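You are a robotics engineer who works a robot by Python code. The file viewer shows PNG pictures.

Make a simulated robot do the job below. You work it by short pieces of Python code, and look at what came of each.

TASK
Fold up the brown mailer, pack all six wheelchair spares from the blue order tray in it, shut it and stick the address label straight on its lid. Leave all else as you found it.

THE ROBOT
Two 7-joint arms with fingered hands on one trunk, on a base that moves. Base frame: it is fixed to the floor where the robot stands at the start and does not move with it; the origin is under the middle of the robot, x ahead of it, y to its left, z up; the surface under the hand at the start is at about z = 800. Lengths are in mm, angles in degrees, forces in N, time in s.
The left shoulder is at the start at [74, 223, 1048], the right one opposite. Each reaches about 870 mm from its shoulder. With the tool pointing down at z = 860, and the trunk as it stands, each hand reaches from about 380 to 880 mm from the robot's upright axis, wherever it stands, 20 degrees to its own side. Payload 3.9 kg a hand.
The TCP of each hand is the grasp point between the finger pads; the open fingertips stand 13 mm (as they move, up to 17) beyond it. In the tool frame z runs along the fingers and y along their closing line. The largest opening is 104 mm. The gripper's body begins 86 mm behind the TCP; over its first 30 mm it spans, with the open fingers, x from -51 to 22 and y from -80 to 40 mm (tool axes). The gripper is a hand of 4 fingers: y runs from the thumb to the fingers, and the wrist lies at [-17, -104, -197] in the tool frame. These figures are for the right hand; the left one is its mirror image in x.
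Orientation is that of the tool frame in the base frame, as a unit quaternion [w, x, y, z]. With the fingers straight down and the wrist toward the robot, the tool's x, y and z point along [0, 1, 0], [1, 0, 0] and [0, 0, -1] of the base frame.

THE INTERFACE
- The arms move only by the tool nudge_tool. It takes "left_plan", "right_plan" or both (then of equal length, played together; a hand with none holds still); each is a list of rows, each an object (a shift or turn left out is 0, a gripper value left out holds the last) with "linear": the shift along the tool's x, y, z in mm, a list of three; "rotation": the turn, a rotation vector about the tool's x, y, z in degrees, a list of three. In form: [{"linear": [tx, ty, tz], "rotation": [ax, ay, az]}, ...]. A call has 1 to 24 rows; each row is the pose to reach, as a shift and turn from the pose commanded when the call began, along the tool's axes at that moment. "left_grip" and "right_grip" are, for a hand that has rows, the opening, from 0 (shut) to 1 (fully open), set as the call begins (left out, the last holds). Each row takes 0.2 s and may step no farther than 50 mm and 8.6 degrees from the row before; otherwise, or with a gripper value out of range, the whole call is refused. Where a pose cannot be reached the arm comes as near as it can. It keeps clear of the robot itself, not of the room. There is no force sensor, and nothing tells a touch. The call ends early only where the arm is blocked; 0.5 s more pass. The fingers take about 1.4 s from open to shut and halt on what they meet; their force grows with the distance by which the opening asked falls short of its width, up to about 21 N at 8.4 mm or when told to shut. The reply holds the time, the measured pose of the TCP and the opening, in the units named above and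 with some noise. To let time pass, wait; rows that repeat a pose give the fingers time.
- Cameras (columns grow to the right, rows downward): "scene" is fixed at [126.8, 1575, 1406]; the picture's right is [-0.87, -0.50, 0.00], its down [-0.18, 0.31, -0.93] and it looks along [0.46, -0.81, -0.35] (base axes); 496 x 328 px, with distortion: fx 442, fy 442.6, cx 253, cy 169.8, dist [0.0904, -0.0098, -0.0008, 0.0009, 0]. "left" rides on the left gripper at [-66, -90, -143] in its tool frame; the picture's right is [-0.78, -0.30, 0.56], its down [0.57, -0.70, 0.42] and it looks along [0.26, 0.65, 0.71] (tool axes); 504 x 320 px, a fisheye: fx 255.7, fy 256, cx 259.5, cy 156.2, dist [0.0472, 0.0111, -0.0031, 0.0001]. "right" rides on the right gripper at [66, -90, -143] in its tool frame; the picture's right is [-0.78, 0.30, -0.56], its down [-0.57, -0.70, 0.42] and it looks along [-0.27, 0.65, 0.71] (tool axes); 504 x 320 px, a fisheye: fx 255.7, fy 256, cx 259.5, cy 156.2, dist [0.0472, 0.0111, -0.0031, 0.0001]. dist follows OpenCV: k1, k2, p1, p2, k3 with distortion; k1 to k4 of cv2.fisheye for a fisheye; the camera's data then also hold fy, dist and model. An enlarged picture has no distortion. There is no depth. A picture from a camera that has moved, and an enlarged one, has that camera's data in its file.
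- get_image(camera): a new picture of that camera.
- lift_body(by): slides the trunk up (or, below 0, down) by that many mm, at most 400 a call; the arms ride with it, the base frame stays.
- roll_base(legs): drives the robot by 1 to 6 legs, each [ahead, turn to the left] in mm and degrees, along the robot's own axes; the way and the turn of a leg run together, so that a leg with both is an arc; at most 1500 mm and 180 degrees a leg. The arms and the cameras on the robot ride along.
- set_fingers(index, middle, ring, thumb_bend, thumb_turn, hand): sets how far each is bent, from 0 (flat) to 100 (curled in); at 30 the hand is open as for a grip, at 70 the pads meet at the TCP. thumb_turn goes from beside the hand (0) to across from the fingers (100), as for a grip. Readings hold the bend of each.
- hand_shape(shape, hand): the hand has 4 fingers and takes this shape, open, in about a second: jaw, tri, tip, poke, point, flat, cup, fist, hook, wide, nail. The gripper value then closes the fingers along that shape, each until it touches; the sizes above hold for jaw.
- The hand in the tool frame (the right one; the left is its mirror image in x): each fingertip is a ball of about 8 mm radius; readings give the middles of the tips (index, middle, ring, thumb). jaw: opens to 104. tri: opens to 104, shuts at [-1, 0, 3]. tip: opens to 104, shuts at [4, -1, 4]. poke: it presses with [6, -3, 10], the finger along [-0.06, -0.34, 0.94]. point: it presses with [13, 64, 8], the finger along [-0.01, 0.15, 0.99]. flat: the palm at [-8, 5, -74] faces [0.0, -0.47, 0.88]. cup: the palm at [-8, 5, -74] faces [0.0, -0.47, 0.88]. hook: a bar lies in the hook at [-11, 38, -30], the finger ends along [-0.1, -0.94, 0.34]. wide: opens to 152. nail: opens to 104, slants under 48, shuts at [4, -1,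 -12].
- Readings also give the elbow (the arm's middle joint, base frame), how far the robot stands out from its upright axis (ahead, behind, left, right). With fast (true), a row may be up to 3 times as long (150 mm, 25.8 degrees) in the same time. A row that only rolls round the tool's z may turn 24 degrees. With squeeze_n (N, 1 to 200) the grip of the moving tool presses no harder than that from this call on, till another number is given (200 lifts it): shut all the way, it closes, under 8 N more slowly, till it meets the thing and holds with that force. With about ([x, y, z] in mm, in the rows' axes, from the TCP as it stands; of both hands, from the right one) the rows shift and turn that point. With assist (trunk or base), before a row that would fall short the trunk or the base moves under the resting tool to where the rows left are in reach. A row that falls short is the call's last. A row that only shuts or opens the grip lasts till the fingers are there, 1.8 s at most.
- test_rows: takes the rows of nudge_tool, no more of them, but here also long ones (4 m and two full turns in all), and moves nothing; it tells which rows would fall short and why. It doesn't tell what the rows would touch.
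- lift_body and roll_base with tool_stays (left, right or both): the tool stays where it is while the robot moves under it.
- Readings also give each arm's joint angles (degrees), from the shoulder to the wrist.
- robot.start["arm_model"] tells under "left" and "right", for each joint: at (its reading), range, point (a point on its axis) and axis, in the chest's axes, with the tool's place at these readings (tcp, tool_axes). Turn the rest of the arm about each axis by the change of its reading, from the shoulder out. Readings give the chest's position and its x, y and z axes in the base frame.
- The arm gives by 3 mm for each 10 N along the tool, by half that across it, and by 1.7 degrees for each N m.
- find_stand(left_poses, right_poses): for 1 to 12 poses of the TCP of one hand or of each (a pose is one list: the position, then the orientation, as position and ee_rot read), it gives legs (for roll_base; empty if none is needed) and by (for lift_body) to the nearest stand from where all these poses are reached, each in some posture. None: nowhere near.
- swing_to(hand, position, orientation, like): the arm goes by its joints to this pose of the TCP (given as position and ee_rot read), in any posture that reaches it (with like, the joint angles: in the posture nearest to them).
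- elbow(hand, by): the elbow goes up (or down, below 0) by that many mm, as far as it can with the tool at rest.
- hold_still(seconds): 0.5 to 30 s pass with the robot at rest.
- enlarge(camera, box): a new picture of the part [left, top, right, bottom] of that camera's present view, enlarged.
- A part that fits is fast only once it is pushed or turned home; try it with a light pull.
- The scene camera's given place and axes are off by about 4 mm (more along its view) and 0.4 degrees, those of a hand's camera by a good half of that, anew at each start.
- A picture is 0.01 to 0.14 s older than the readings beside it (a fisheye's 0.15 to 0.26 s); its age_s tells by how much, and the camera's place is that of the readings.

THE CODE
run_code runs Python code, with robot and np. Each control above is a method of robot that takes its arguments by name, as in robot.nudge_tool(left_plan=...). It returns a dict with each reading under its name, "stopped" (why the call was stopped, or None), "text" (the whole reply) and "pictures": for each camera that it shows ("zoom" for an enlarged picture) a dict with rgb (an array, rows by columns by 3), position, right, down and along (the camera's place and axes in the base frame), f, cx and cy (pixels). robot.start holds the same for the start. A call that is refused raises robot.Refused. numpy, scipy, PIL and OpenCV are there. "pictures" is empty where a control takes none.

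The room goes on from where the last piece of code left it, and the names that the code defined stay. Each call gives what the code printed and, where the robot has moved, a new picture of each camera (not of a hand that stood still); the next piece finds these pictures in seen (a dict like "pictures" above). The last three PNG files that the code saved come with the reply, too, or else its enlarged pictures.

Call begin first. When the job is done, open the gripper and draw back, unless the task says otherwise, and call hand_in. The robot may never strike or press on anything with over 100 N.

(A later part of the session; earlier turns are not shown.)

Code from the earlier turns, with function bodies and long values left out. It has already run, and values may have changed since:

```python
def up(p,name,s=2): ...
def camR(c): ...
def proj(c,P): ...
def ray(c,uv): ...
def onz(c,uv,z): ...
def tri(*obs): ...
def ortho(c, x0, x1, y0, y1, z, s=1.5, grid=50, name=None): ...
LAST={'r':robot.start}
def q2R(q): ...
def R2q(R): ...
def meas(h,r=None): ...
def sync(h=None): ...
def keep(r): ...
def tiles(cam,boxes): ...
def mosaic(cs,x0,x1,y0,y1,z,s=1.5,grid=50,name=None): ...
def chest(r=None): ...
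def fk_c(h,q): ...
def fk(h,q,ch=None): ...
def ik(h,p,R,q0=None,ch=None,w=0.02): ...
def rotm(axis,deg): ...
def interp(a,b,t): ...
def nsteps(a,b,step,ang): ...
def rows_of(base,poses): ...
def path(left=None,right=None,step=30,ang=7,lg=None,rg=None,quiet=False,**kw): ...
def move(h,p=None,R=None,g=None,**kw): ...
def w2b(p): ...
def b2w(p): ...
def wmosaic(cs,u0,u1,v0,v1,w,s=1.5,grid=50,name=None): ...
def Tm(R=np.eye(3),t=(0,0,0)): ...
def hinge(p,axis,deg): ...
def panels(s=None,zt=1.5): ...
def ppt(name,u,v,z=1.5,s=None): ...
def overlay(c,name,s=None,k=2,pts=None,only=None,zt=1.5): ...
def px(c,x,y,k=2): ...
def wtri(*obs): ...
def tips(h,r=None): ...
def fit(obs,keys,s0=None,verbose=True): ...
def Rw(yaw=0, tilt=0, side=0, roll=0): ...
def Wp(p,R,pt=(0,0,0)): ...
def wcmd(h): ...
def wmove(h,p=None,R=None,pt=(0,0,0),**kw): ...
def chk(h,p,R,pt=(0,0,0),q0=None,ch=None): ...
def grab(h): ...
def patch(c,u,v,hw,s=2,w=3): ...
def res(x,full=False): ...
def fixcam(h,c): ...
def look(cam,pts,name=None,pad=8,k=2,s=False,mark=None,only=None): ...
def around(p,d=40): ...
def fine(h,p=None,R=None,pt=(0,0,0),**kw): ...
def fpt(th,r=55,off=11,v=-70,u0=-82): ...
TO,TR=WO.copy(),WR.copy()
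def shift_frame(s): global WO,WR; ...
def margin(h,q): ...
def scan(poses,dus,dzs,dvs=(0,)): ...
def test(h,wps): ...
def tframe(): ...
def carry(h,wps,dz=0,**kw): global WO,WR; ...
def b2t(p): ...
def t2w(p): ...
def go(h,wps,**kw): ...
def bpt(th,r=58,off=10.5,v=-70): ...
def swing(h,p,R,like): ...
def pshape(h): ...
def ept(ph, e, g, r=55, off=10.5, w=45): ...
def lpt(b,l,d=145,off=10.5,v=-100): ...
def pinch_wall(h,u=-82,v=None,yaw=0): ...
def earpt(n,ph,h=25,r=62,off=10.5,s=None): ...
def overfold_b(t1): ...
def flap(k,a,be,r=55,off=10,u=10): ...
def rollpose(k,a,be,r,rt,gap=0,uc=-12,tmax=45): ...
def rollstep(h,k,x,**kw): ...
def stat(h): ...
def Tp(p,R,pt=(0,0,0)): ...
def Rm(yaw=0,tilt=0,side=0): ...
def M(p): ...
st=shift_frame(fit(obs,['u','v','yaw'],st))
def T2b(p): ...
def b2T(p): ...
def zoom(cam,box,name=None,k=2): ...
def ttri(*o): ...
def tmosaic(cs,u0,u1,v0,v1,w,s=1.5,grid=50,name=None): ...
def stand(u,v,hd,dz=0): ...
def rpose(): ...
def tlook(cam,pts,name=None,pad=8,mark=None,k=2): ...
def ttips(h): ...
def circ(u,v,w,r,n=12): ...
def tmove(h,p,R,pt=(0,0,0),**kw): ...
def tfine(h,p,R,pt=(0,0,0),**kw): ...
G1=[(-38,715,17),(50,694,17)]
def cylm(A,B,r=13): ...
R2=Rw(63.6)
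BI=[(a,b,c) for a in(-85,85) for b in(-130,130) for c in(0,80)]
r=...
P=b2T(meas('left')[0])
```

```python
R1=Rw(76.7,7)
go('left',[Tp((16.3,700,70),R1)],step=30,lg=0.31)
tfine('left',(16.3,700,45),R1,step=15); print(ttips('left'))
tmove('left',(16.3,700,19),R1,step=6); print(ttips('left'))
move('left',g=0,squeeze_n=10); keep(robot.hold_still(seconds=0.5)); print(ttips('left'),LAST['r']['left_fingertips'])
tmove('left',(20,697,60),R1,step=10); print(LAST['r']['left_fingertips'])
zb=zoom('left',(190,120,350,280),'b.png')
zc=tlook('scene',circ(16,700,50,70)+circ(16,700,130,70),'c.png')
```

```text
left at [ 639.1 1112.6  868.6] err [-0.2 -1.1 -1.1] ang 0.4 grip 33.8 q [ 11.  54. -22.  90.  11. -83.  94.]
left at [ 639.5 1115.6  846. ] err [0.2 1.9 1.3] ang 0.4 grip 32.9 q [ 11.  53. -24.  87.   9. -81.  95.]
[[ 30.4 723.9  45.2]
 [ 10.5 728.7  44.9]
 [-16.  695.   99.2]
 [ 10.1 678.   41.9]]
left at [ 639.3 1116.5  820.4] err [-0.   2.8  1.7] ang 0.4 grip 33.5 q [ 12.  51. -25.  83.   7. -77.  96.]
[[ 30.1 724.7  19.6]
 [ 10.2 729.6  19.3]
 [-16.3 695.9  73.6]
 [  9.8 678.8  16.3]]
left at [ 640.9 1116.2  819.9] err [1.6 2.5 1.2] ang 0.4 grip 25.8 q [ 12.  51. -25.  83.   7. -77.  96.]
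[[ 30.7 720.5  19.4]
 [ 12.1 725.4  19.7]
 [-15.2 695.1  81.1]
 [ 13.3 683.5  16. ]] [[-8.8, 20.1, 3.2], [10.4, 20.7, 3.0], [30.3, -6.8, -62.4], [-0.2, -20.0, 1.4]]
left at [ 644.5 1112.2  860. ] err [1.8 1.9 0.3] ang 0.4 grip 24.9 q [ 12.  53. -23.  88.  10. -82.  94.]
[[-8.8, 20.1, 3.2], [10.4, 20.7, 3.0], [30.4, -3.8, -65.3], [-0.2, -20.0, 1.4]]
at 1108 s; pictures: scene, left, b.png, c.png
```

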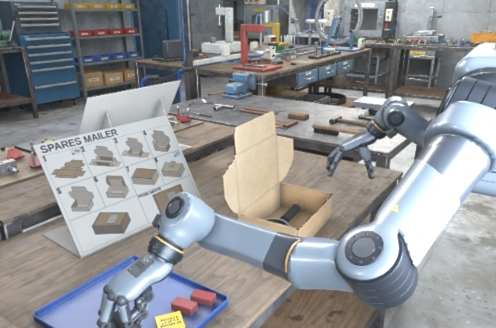

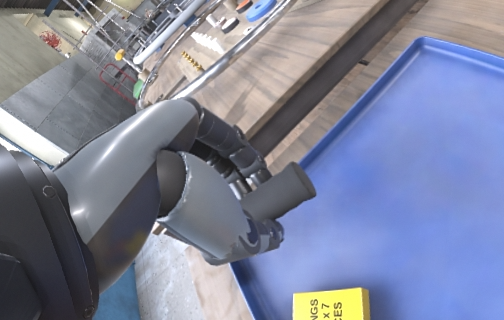

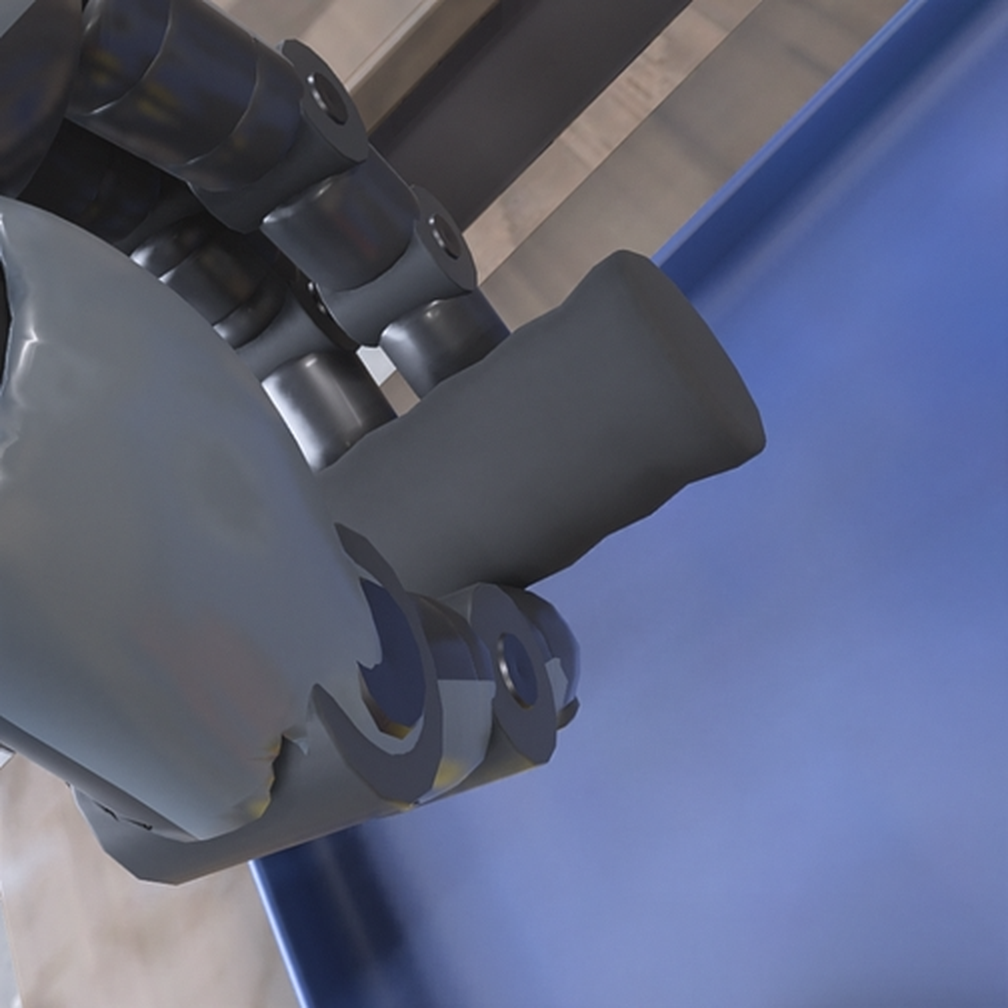

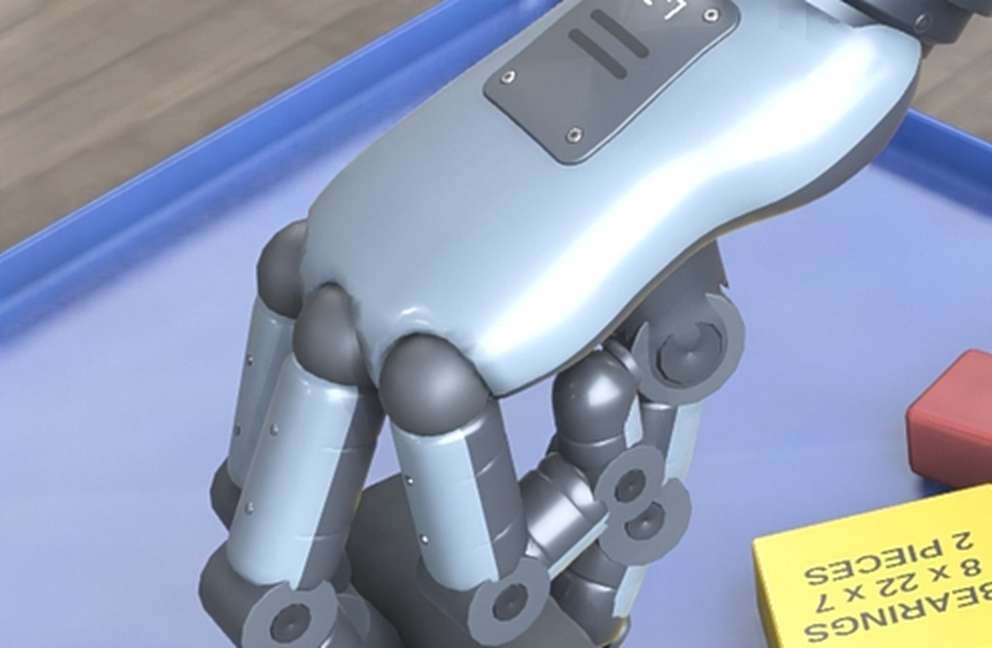

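```python
go('left',[Tp((20,680,125),R1),Tp((-20,470,130),Rw(30)),Wp((-25,200,130),Rw(0)),Wp((-20,-66,125),Rw(0)),Wp((-24,-66,70),Rw(0))],step=30,ang=6)
print(LAST['r']['left_fingertips'])
zr=look('right',BI,'a.png',s=False,pad=10,mark=cylm((16,-105,17),(16,-9,17)))
fine('left',(-24,-66,45),Rw(0),step=10)
go('left',[Wp((-24,-66,23),Rw(0)),Wp((14,-66,23),Rw(0))],step=6)
wmove('left',(14,-66,20),Rw(0),step=5); print(tips('left'))
zr=look('right',BI,'b.png',s=False,pad=10)
```

```text
left at [568.8 481.2 866.3] err [-0.4  2.9 -3.4] ang 0.3 grip 0.0 q [ 36.  13. -69.  99.   2. -90.  79.]
[[-6.7, 5.0, 3.6], [10.6, 3.6, 1.6], [30.2, -3.3, -64.8], [0.5, -3.7, 2.3]]
left at [569.3 478.  843.8] err [ 0.1 -0.3 -0.9] ang 0.3 grip 0.0 q [ 36.  13. -70.  96.   1. -87.  81.]
left at [608.  477.4 822.7] err [ 0.8 -0.9  0. ] ang 0.3 grip 0.0 q [ 38.  11. -69.  87.   3. -80.  80.]
left at [607.7 477.7 821.7] err [ 0.5 -0.6  2. ] ang 0.2 grip 0.0 q [ 39.  11. -70.  87.   3. -80.  80.]
[[ 19.5 -73.3  18.4]
 [ 16.7 -55.4  20.1]
 [ 11.2 -36.6  86.9]
 [  9.3 -66.5  20. ]]
at 1126 s; pictures: scene, left, a.png, b.png
```

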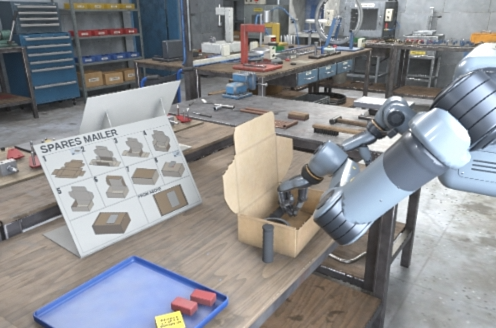

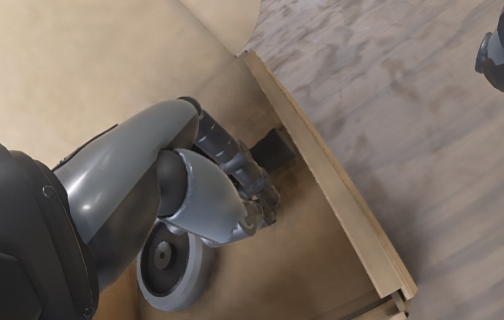

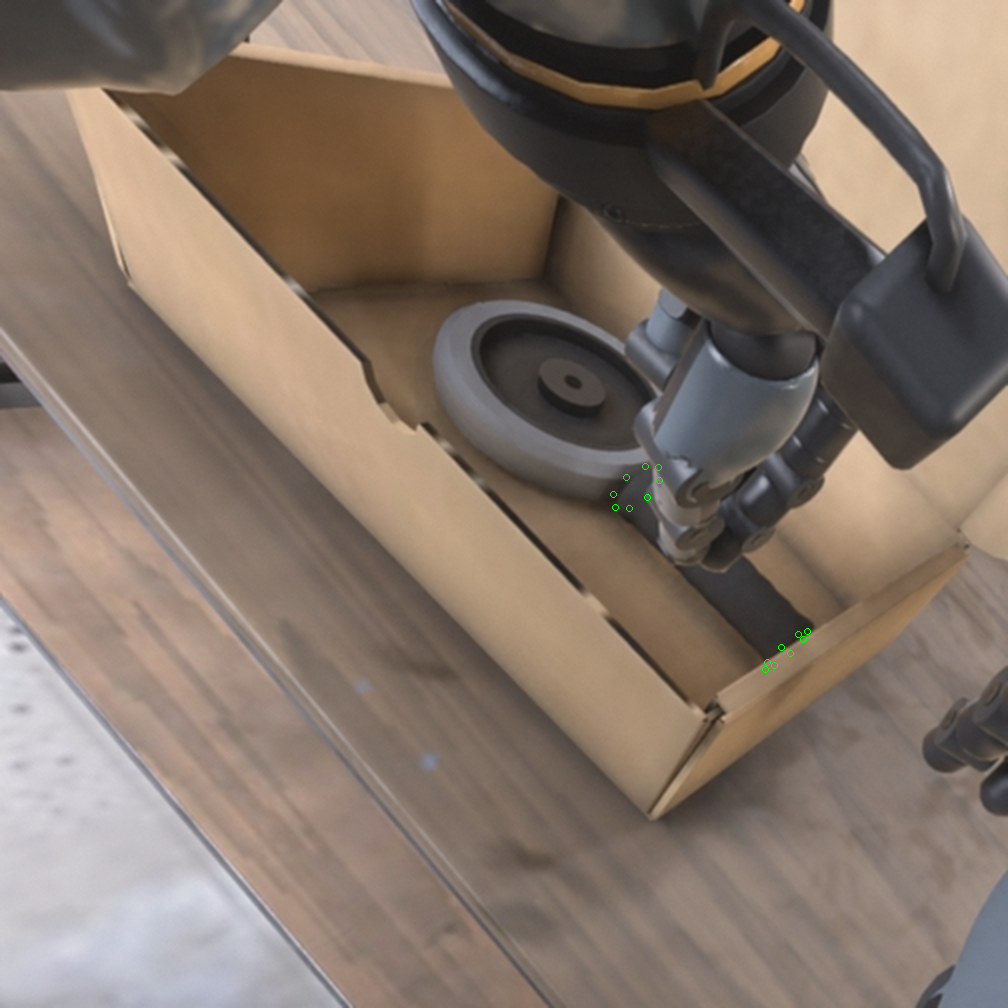

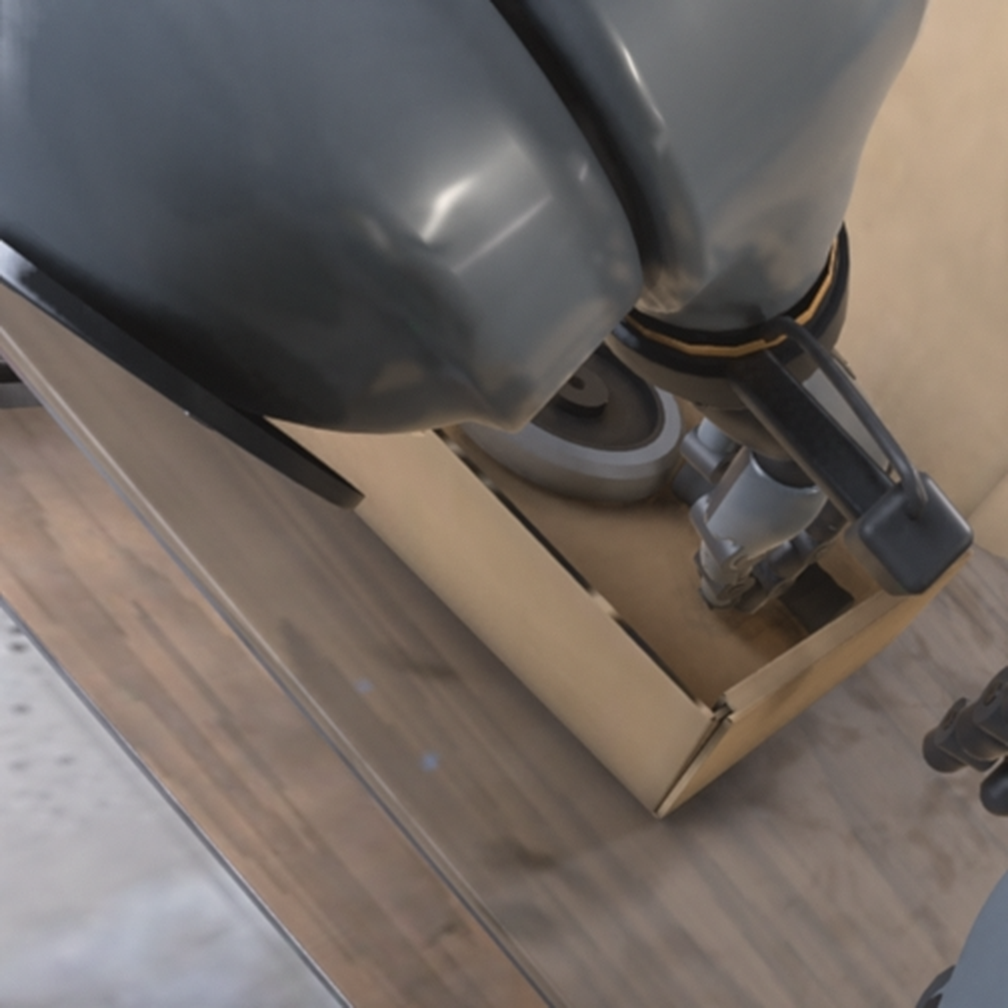

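```python
go('left',[Wp((5,-66,50),Rw(0)),Wp((-15,-60,130),Rw(0)),Wp((-30,0,190),Rw(0))],step=20,ang=6)
keep(robot.hand_shape(shape='jaw',hand='left')); move('left',g=0.5,squeeze_n=200,quiet=True)
zr=look('right',BI,'a.png',s=st,pad=10)
go('left',[Wp((-40,200,200),Rw(0)),Wp((-70,290,170),Rw(0))],step=40,ang=6)
C0=[(-110,130,0),(20,130,0),(-110,230,0),(20,230,0),(-110,130,110),(20,230,110),(20,130,110),(-110,230,110)]
zl=look('left',C0,'b.png',s=False)
zs=look('scene',C0,'c.png',s=False)
```

```text
left at [564.5 544.8 989.5] err [ 1.3  0.5 -0.2] ang 0.1 grip 0.0 q [  38.   21.  -57.  120.   10. -106.   71.]
left at [522.6 832.7 968.4] err [-0.6 -1.6 -1.3] ang 0.3 grip 51.9 q [-10.  32. -10. 144.  16. -90.  29.]
at 1141 s; pictures: scene, left, a.png, b.png, c.png
```

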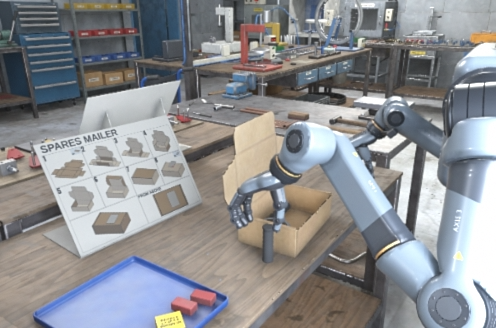

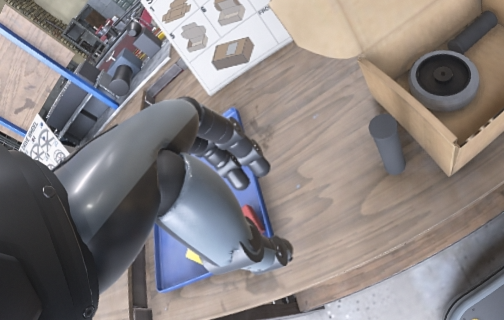

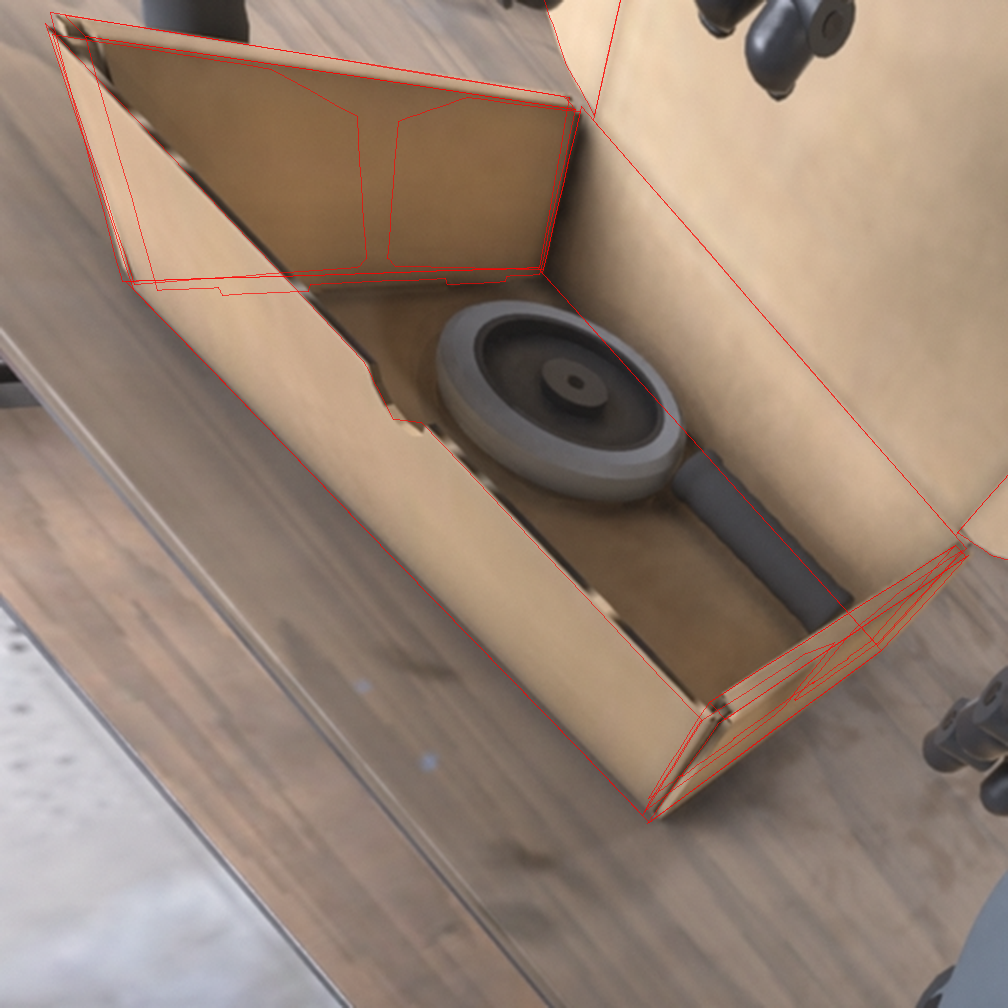

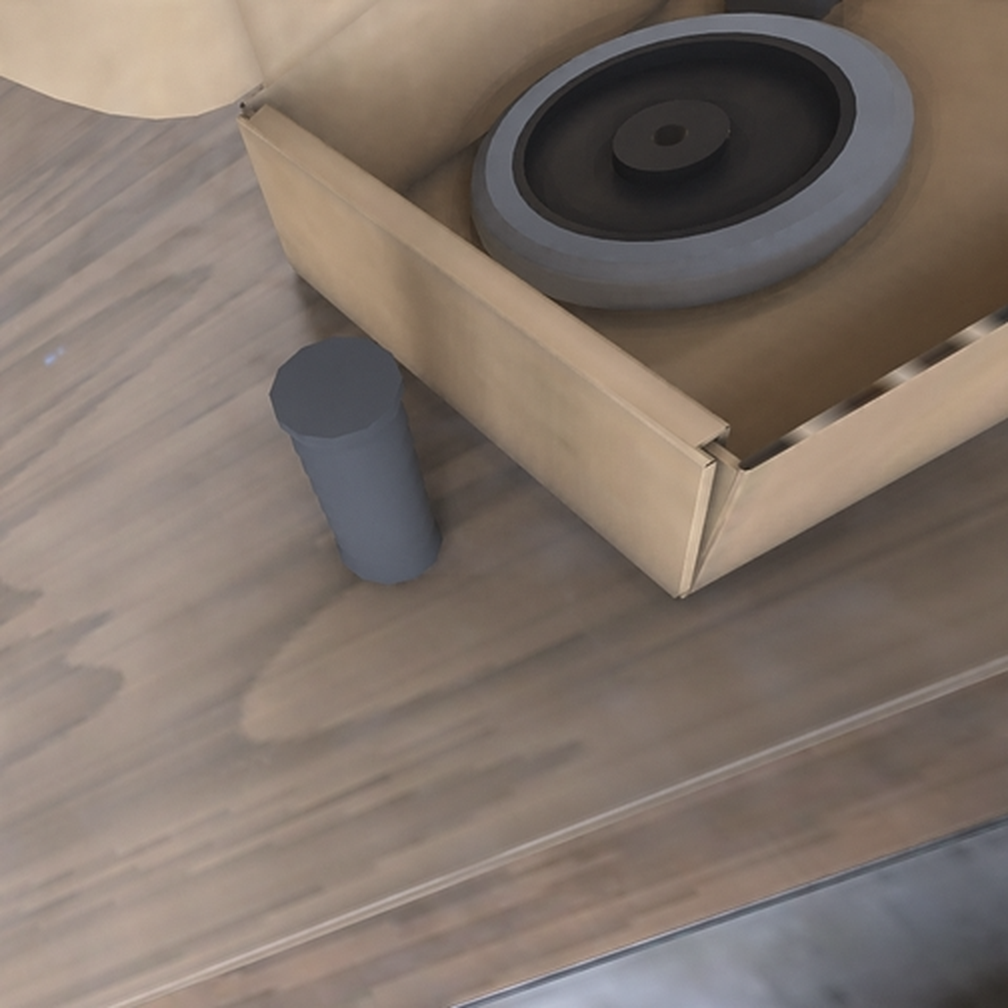

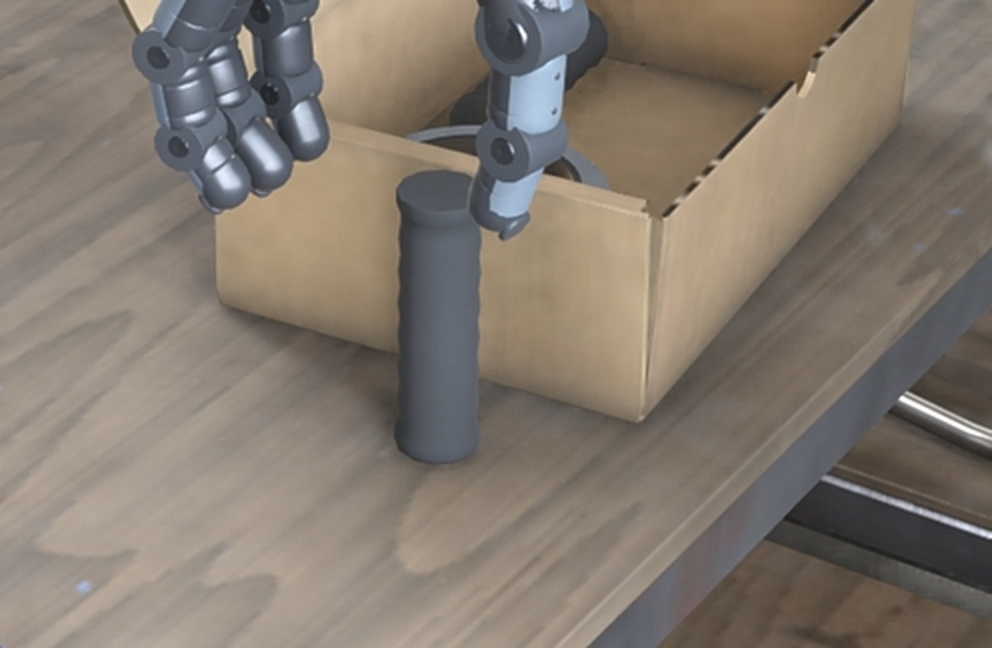

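```python
print(wtri(px(zl,337,386),px(zs,438,190)))
print('base from scene',b2w(onz(zs,(437/2-.5,444/2-.5),TO[2])),'left',b2w(onz(zl,(390/2-.5,543/2-.5),TO[2])))
print(wtri(px(zl,670,135),px(zr,576,382)))
def Rh(yaw,pitch): return Rw(yaw,pitch,0,-90)
q=LAST['r']['left_joint angles']
print([b2w(x).round() for x in fk('left',q,None)[2]])
for yw in (-10,-25,-40,-55):
    q1=q
    for pt_ in (20,45,65,85):
        q1=chk('left',(-35,190,60 if pt_==85 else 150),Rh(yw,pt_),q0=q1)
    print()
```

```text
(array([-26.5, 171.8,  94.3]), [0.3, 0.3])
base from scene [-27.7 172.5   0. ] left [-27.  172.4   0. ]
(array([25.1, 41.8, 23.8]), [0.3, 0.3])
[array([-435.,  190.,  436.]), array([-438.,  260.,  437.]), array([-452.,  306.,  365.]), array([-455.,  411.,  189.]), array([-359.,  365.,  226.]), array([-174.,  306.,  366.]), array([-140.,  305.,  322.])]
left [-35 190 150] q [   3.   -0.  -35.  117.  -44. -113.  102.] err 0.0 0.0 elbow [-393.  240.  149.]
left [-35 190 150] q [-10.  11. -42. 123. -52. -91. 127.] err 0.0 0.0 elbow [-465.  293.  149.]
left [-35 190 150] q [-15.  20. -45. 119. -64. -77. 154.] err 0.0 0.0 elbow [-492.  339.  162.]
left [-35 190  60] q [-30.   0. -29. 103. -90. -46. 170.] err 14.9 15.2 elbow [-557.  239.  171.]

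left [-35 190 150] q [   0.    6.  -35.  124.  -37. -106.   93.] err 0.0 0.0 elbow [-410.  273.  147.]
left [-35 190 150] q [-16.  15. -38. 130. -44. -77. 116.] err 0.0 0.0 elbow [-497.  317.  158.]
left [-35 190 150] q [-24.  22. -37. 125. -60. -54. 146.] err 0.0 0.0 elbow [-539.  350.  179.]
left [-35 190  60] q [-35.  -1. -20. 107. -90. -20. 170.] err 13.1 13.8 elbow [-579.  236.  182.]

left [-35 190 150] q [ -4.   9. -33. 129. -29. -97.  81.] err 0.0 0.0 elbow [-430.  292.  147.]
left [-35 190 150] q [-22.  13. -31. 134. -31. -62.  95.] err 0.0 0.0 elbow [-528.  305.  164.]
left [-35 190 150] q [-35.   5. -26. 129. -35. -29. 104.] err 0.0 0.0 elbow [-585.  263.  184.]
left [-35 190  60] q [-36. -11. -14. 103. -22.  14.  94.] err 0.0 0.0 elbow [-571.  189.  187.]

left [-35 190 150] q [ -6.  12. -29. 134. -18. -90.  67.] err 0.0 0.0 elbow [-443.  309.  150.]
left [-35 190 150] q [-24.  10. -22. 138.  -8. -58.  70.] err 0.0 0.0 elbow [-532.  298.  164.]
left [-35 190 150] q [-32.  11. -18. 135.   6. -32.  71.] err 0.0 0.0 elbow [-572.  300.  181.]
left [-35 190  60] q [-28.  20. -23. 109.  18.  10.  77.] err 0.0 0.0 elbow [-557.  339.  183.]
at 1141 s; pictures: none, as the robot has not moved
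```

```python
RH=Rh(-55,83); G=np.array([-27,172.2,58.])
pre=G-65*RH[:,2]
go('left',[Wp((-75,260,165),Rh(-55,0)),Wp((-75,250,155),Rh(-55,30)),Wp((-70,240,135),Rh(-55,60)),Wp((-68,230,110),RH),Wp(pre,RH)],step=20,ang=6,lg=0.5)
fine('left',pre,RH)
print(tips('left'),b2w(LAST['r']['left_elbow']))
mk=circ(-27,172.2,94.5,14.5,8)+circ(-27,172.2,0,14,8)
zl=look('left',C0,'b.png',s=False,mark=mk)
zs=look('scene',C0+[(-200,300,0),(-200,300,100)],'c.png',s=False,mark=mk)
```

```text
Traceback (most recent call last):
  File "code126", line 3, in <module>
    go('left',[Wp((-75,260,165),Rh(-55,0)),Wp((-75,250,155),Rh(-55,30)),Wp((-70,240,135),Rh(-55,60)),Wp((-68,230,110),RH),Wp(pre,RH)],step=20,ang=6,lg=0.5)
    ~~^^^^^^^^^^^^^^^^^^^^^^^^^^^^^^^^^^^^^^^^^^^^^^^^^^^^^^^^^^^^^^^^^^^^^^^^^^^^^^^^^^^^^^^^^^^^^^^^^^^^^^^^^^^^^^^^^^^^^^^^^^^^^^^^^^^^^^^^^^^^^^^^^^^^^
  File "code38", line 4, in go
    if 'every row is in reach' not in r['text']: raise RuntimeError(r['text'])
                                                 ^^^^^^^^^^^^^^^^^^^^^^^^^^^^^
RuntimeError: left hand would fall short: row 3, 4 (row 3: the arm would meet the robot's body; short by 23.0 mm and 31.0 degrees; another posture of the arm reaches the last pose; with assist the robot looks for a place from which the rows are in reach)
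left fingertips at the last pose, as now bent (base frame): [[560.0, 784.0, 875.0], [559.0, 787.0, 854.0], [556.0, 792.0, 834.0], [503.0, 747.0, 865.0]]
at 1143 s; pictures: scene
```

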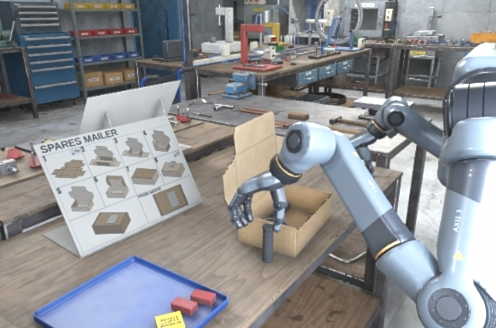

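```python
r=keep(robot.roll_base(legs=[[-90,0]])); print(r['stopped'],rpose()); sync('left'); sync('right')
W=[Wp((-75,260,165),Rh(-55,0)),Wp((-75,250,155),Rh(-55,30)),Wp((-70,240,135),Rh(-55,60)),Wp((-68,230,110),RH),Wp(pre,RH)]
test('left',W+[Wp(G,RH)])
```

```text
None (array([-571.4,  108.7]), 5.2)
every row is in reach
left fingertips at the last pose, as now bent (base frame): [[597.0, 732.0, 866.0], [596.0, 734.0, 845.0], [592.0, 740.0, 825.0], [540.0, 695.0, 856.0]]
at 1148 s; pictures: scene, right, left
```

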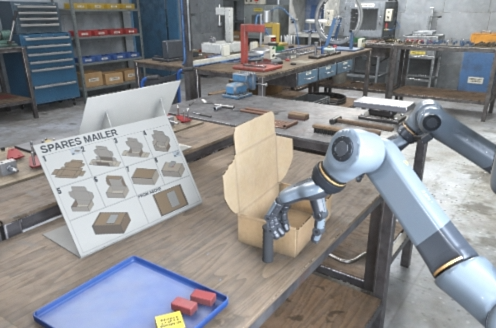

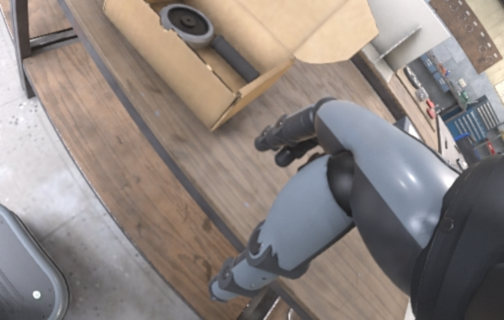

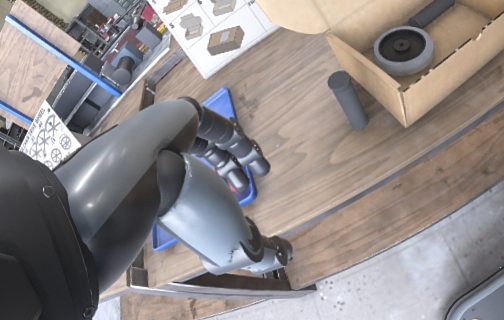

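```python
go('left',W,step=20,ang=6,lg=0.5)
fine('left',pre,RH)
print(tips('left'),b2w(LAST['r']['left_elbow']))
mk=circ(-27,172.2,94.5,14.5,8)+circ(-27,172.2,0,14,8)
zl=look('left',C0,'b.png',s=False,mark=mk)
zs=look('scene',C0+[(-200,300,0),(-200,300,100)],'c.png',s=False,mark=mk)
```

```text
left at [529.2 769.7 863.9] err [-0.   0.3 -1.7] ang 0.2 grip 51.9 q [-18.  26. -19. 107.  45.   4.  59.]
left at [529.3 770.6 865.4] err [ 0.1  1.2 -0.2] ang 0.5 grip 51.9 q [-19.  25. -19. 108.  45.   3.  59.]
[[-33.5 241.   74.9]
 [-35.  243.5  54.3]
 [-38.9 249.4  34. ]
 [-89.7 204.8  65.6]] [-596.2  370.7  178.8]
at 1160 s; pictures: scene, left, b.png, c.png
```

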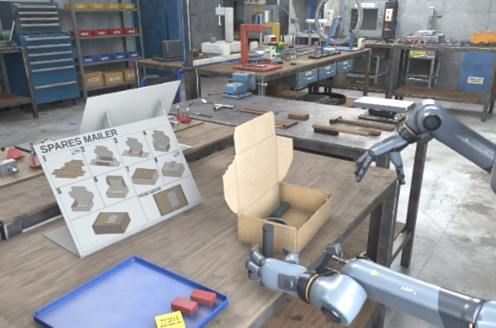

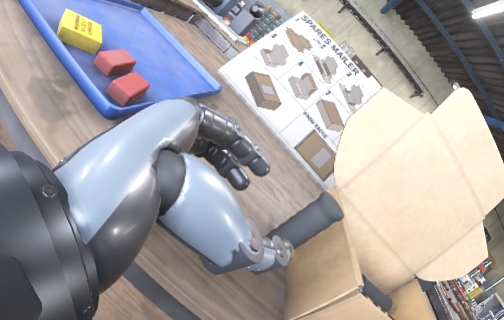

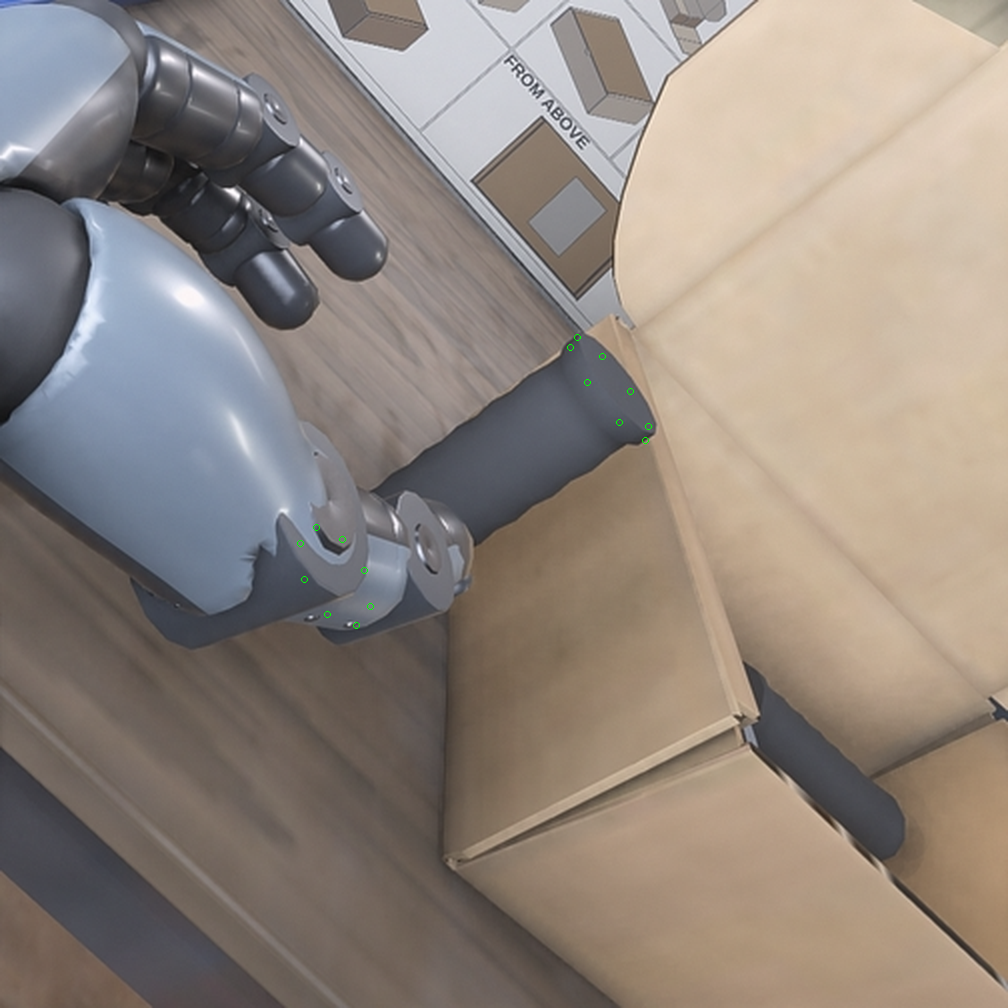

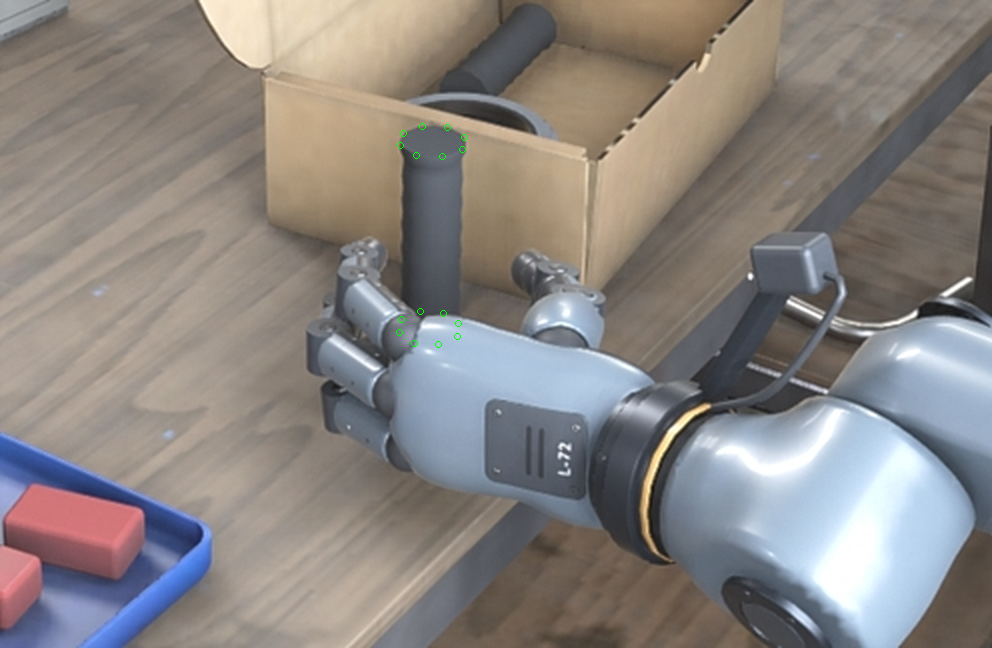

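```python
G2_=G+2.5*RH[:,2]+1.5*RH[:,1]
fine('left',G-30*RH[:,2]+1.5*RH[:,1],RH,step=10)
fine('left',G2_,RH,step=8,g=0.45); print(tips('left'))
move('left',g=0,squeeze_n=12); keep(robot.hold_still(seconds=0.5)); print(tips('left'),LAST['r']['left_fingertips'])
go('left',[Wp(G2_+[0,5,20],RH),Wp(G2_+[-10,25,50],RH)],step=10)
print(LAST['r']['left_fingertips'])
zb=zoom('left',(190,120,350,280),'b.png')
zs=look('scene',C0+[(-100,300,0),(-100,300,150)],'c.png',s=False)
```

```text
left at [549.3 743.5 861.5] err [-1.1  1.7  0.1] ang 0.5 grip 51.9 q [-16.  19. -18. 105.  43.  -1.  56.]
left at [569.9 715.6 857.8] err [1.  0.2 0.4] ang 0.3 grip 46.7 q [-12.  14. -19. 101.  41.  -1.  54.]
[[  5.  184.5  67.6]
 [  3.3 187.1  46.7]
 [  1.  192.5  26.7]
 [-47.9 150.7  57.5]]
left at [570.  715.6 857.7] err [1.1 0.2 0.3] ang 0.3 grip 23.5 q [-12.  14. -19. 101.  41.  -1.  54.]
[[ -7.5 176.5  65.4]
 [ -8.  178.7  46.9]
 [-11.3 184.5  26.8]
 [-39.3 156.2  57.8]] [[-7.8, 15.9, 4.0], [10.8, 16.7, 4.1], [31.6, 17.3, -0.1], [-0.2, -21.8, 3.2]]
left at [557.7 740.9 908.4] err [-1.2  0.5  1. ] ang 0.2 grip 20.9 q [-16.  14. -14. 112.  39.  -9.  56.]
[[-7.8, 15.9, 4.0], [10.7, 16.6, 2.7], [31.6, 17.3, -0.1], [-0.2, -21.8, 3.2]]
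at 1175 s; pictures: scene, left, b.png, c.png
```

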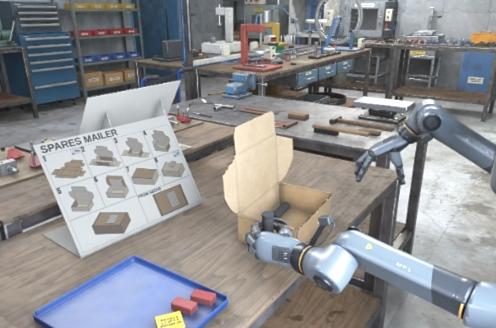

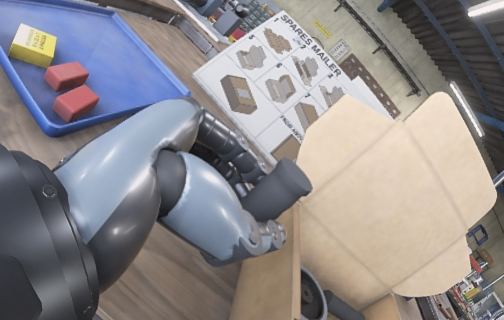

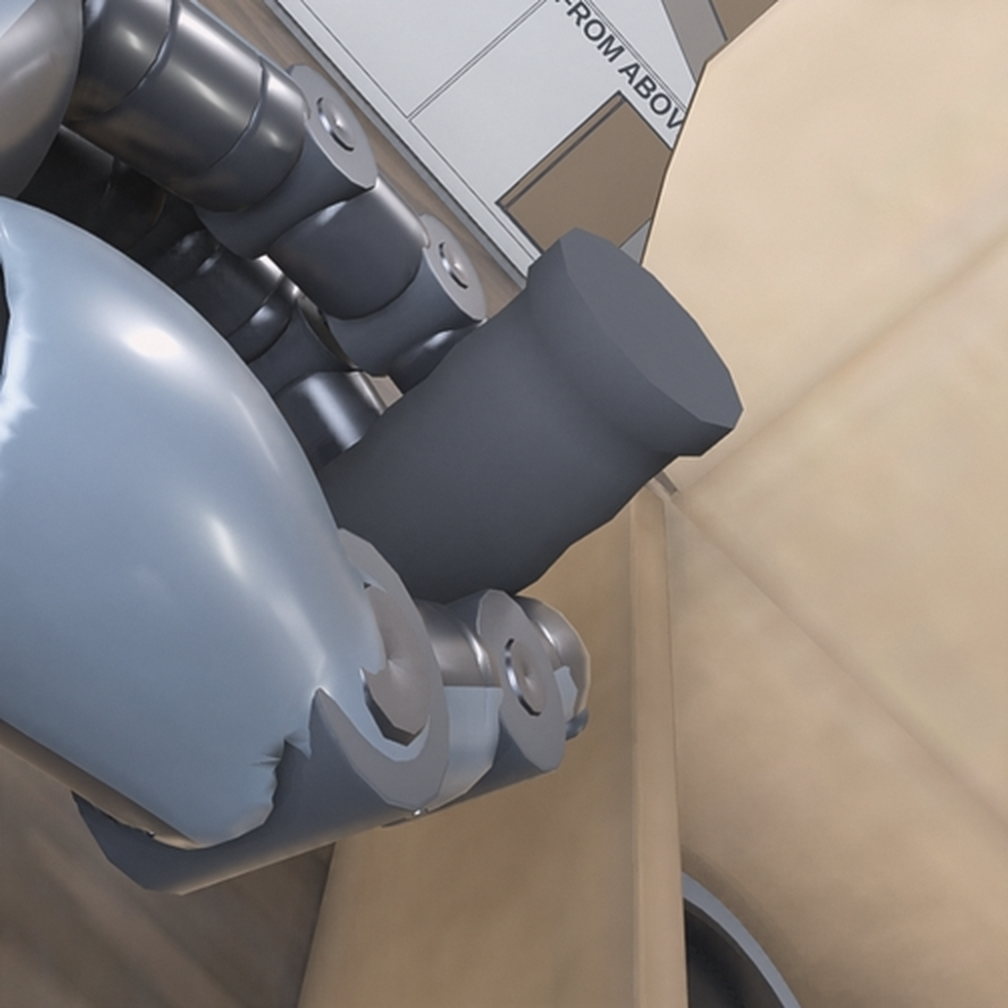

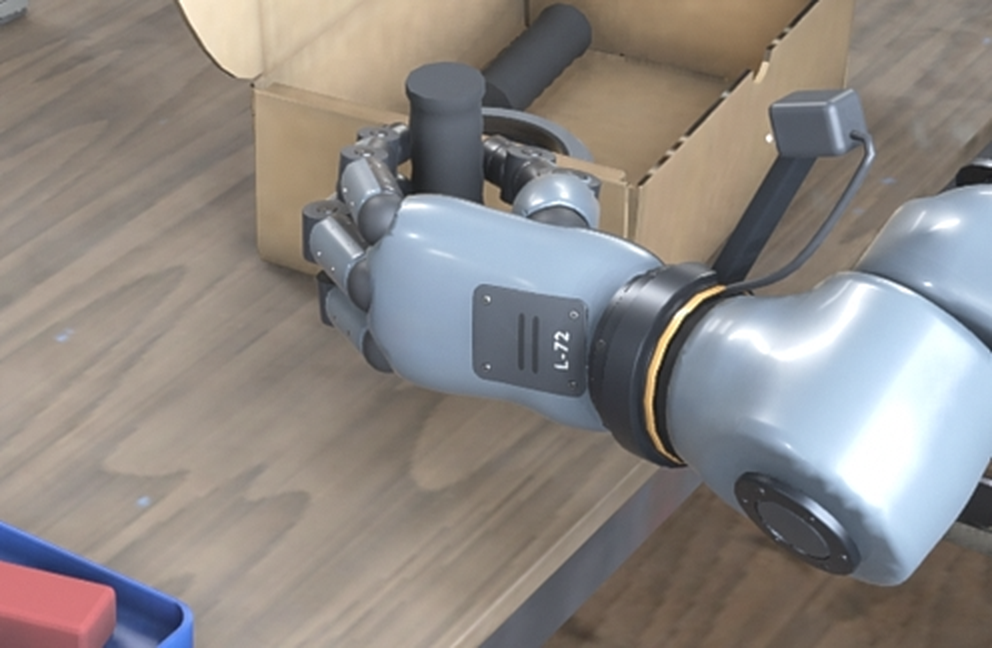

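```python
RP=Rw(0,0,7)
go('left',[Wp((-40,190,160),RH),Wp((-30,100,150),Rh(-55,55)),Wp((-20,30,130),Rh(-65,25)),Wp((-15,-62,115),RP)],step=20,ang=5)
print(LAST['r']['left_fingertips'], b2w(LAST['r']['left_elbow']),b2w(meas('right')[0]))
zr=look('right',BI,'a.png',s=False,pad=10,mark=cylm((55,-105,17),(55,-9,17)))
zl=look('left',BI,'b.png',s=False,pad=10,mark=cylm((55,-105,17),(55,-9,17)))
```

```text
left at [576.7 482.8 915.9] err [-1.5  0.5  1.2] ang 0.4 grip 20.3 q [ 52.   9. -64.  84.  13. -90.  72.]
[[-7.8, 15.9, 4.0], [10.6, 17.3, 2.8], [31.7, 15.8, 0.4], [-0.2, -21.8, 3.2]] [-277.2  241.3  268.3] [-195.6 -205.5  119.5]
at 1187 s; pictures: scene, left, a.png, b.png
```

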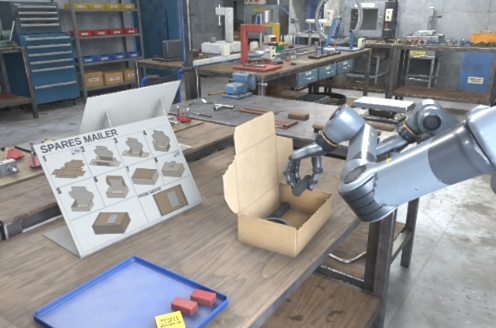

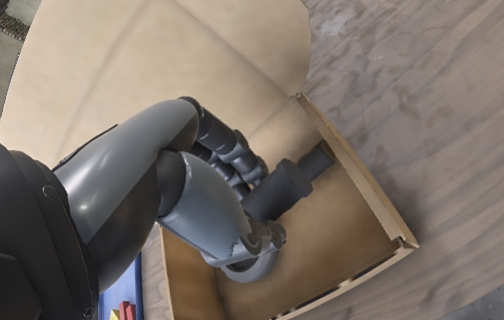

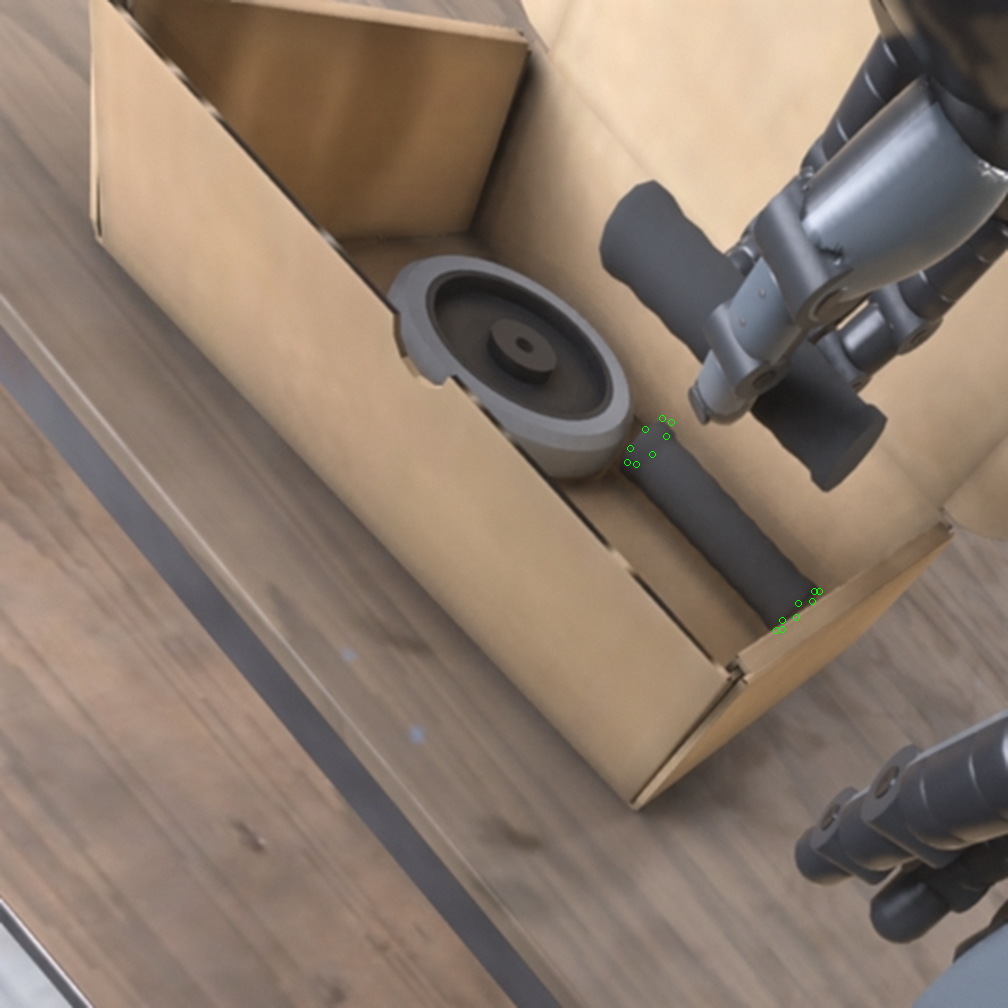

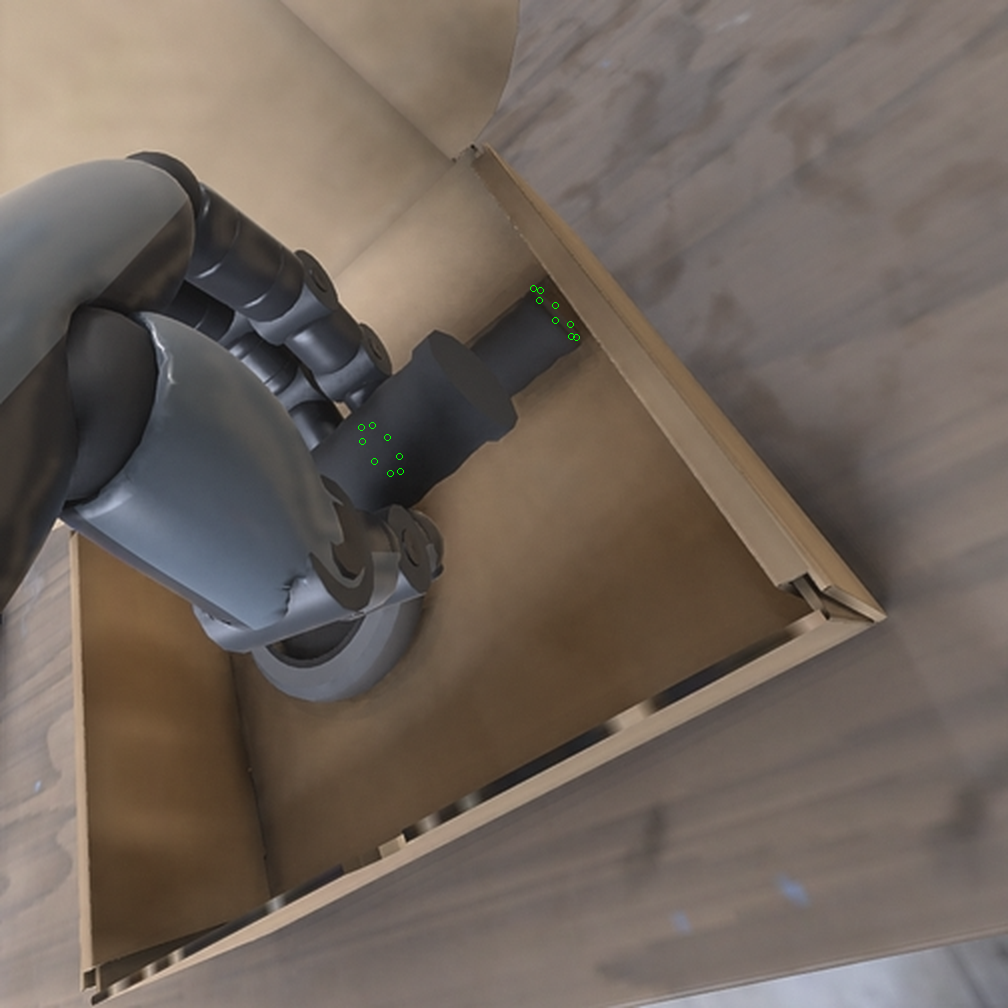

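```python
go('left',[Wp((0,-67,70),RP),Wp((5,-67,40),RP)],step=15)
fine('left',(7,-67,30),RP,step=8)
wmove('left',(7,-67,18),RP,step=5); print(tips('left'))
move('left',g=0.32,squeeze_n=200); keep(robot.hold_still(seconds=0.5))
go('left',[Wp((6,-68,50),RP),Wp((-15,-50,125),Rw(0))],step=15)
go('left',[Wp((-40,60,135),Rw(0))],step=30)
zl=look('left',BI,'a.png',s=False,pad=10,mark=cylm((60,-105,17),(60,-9,17))+cylm((5,-105,17),(5,-9,17)))
go('left',[Wp((-40,220,135),Rw(0)),Tp((-30,500,110),Rw(10)),Tp((-20,620,100),Rw(10))],step=45,ang=8,lg=0.62)
YC=[(36.5,622.1,21.5),(7.2,581.2,21.5),(-33.4,608.7,21.5),(-5.2,649.2,21.5)]
RA=[(44.2,550.4,18),(41.4,572,18),(-4.1,563.2,18),(-1.6,541.3,18)]
RB=[(31.8,508.5,18),(25.8,532,18),(-19.2,521.5,18),(-13.2,497,18)]
zb=tlook('left',YC+RA+RB,'b.png',pad=15,mark=YC+RA+RB)
zc=tlook('scene',YC+RA+RB,'c.png',pad=15,mark=YC+RA+RB)
```

```text
left at [597.4 476.8 841.2] err [-0.8 -0.5  1.5] ang 0.4 grip 20.2 q [ 51.   5. -68.  69.  11. -78.  74.]
left at [600.8 477.6 830.1] err [0.6 0.3 0.4] ang 0.3 grip 19.7 q [ 51.   4. -69.  66.  11. -76.  74.]
left at [600.  478.  827.9] err [-0.2  0.7 10.2] ang 1.4 grip 19.9 q [ 51.   4. -70.  65.  10. -75.  75.]
[[ 22.8 -73.5  23.6]
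 [ 23.4 -54.1  26.4]
 [ 22.4 -34.8  32.3]
 [-14.9 -66.2  24.5]]
left at [598.9 475.7 826.2] err [-1.3 -1.6  8.5] ang 1.6 grip 35.4 q [ 51.   4. -70.  65.  10. -75.  76.]
left at [578.2 494.9 924.3] err [-0.   0.6 -0.4] ang 0.0 grip 34.2 q [ 48.  14. -60.  90.  13. -87.  72.]
left at [553.8 607.2 933.1] err [ 0.6  2.9 -1.6] ang 0.2 grip 34.2 q [ 37.  31. -54. 111.  14. -88.  67.]
left at [ 596.3 1040.5  903.1] err [0.8 3.  3.4] ang 0.1 grip 63.2 q [ 12.  71. -24.  96.  52. -48.  30.]
at 1209 s; pictures: scene, left, a.png, b.png, c.png
```

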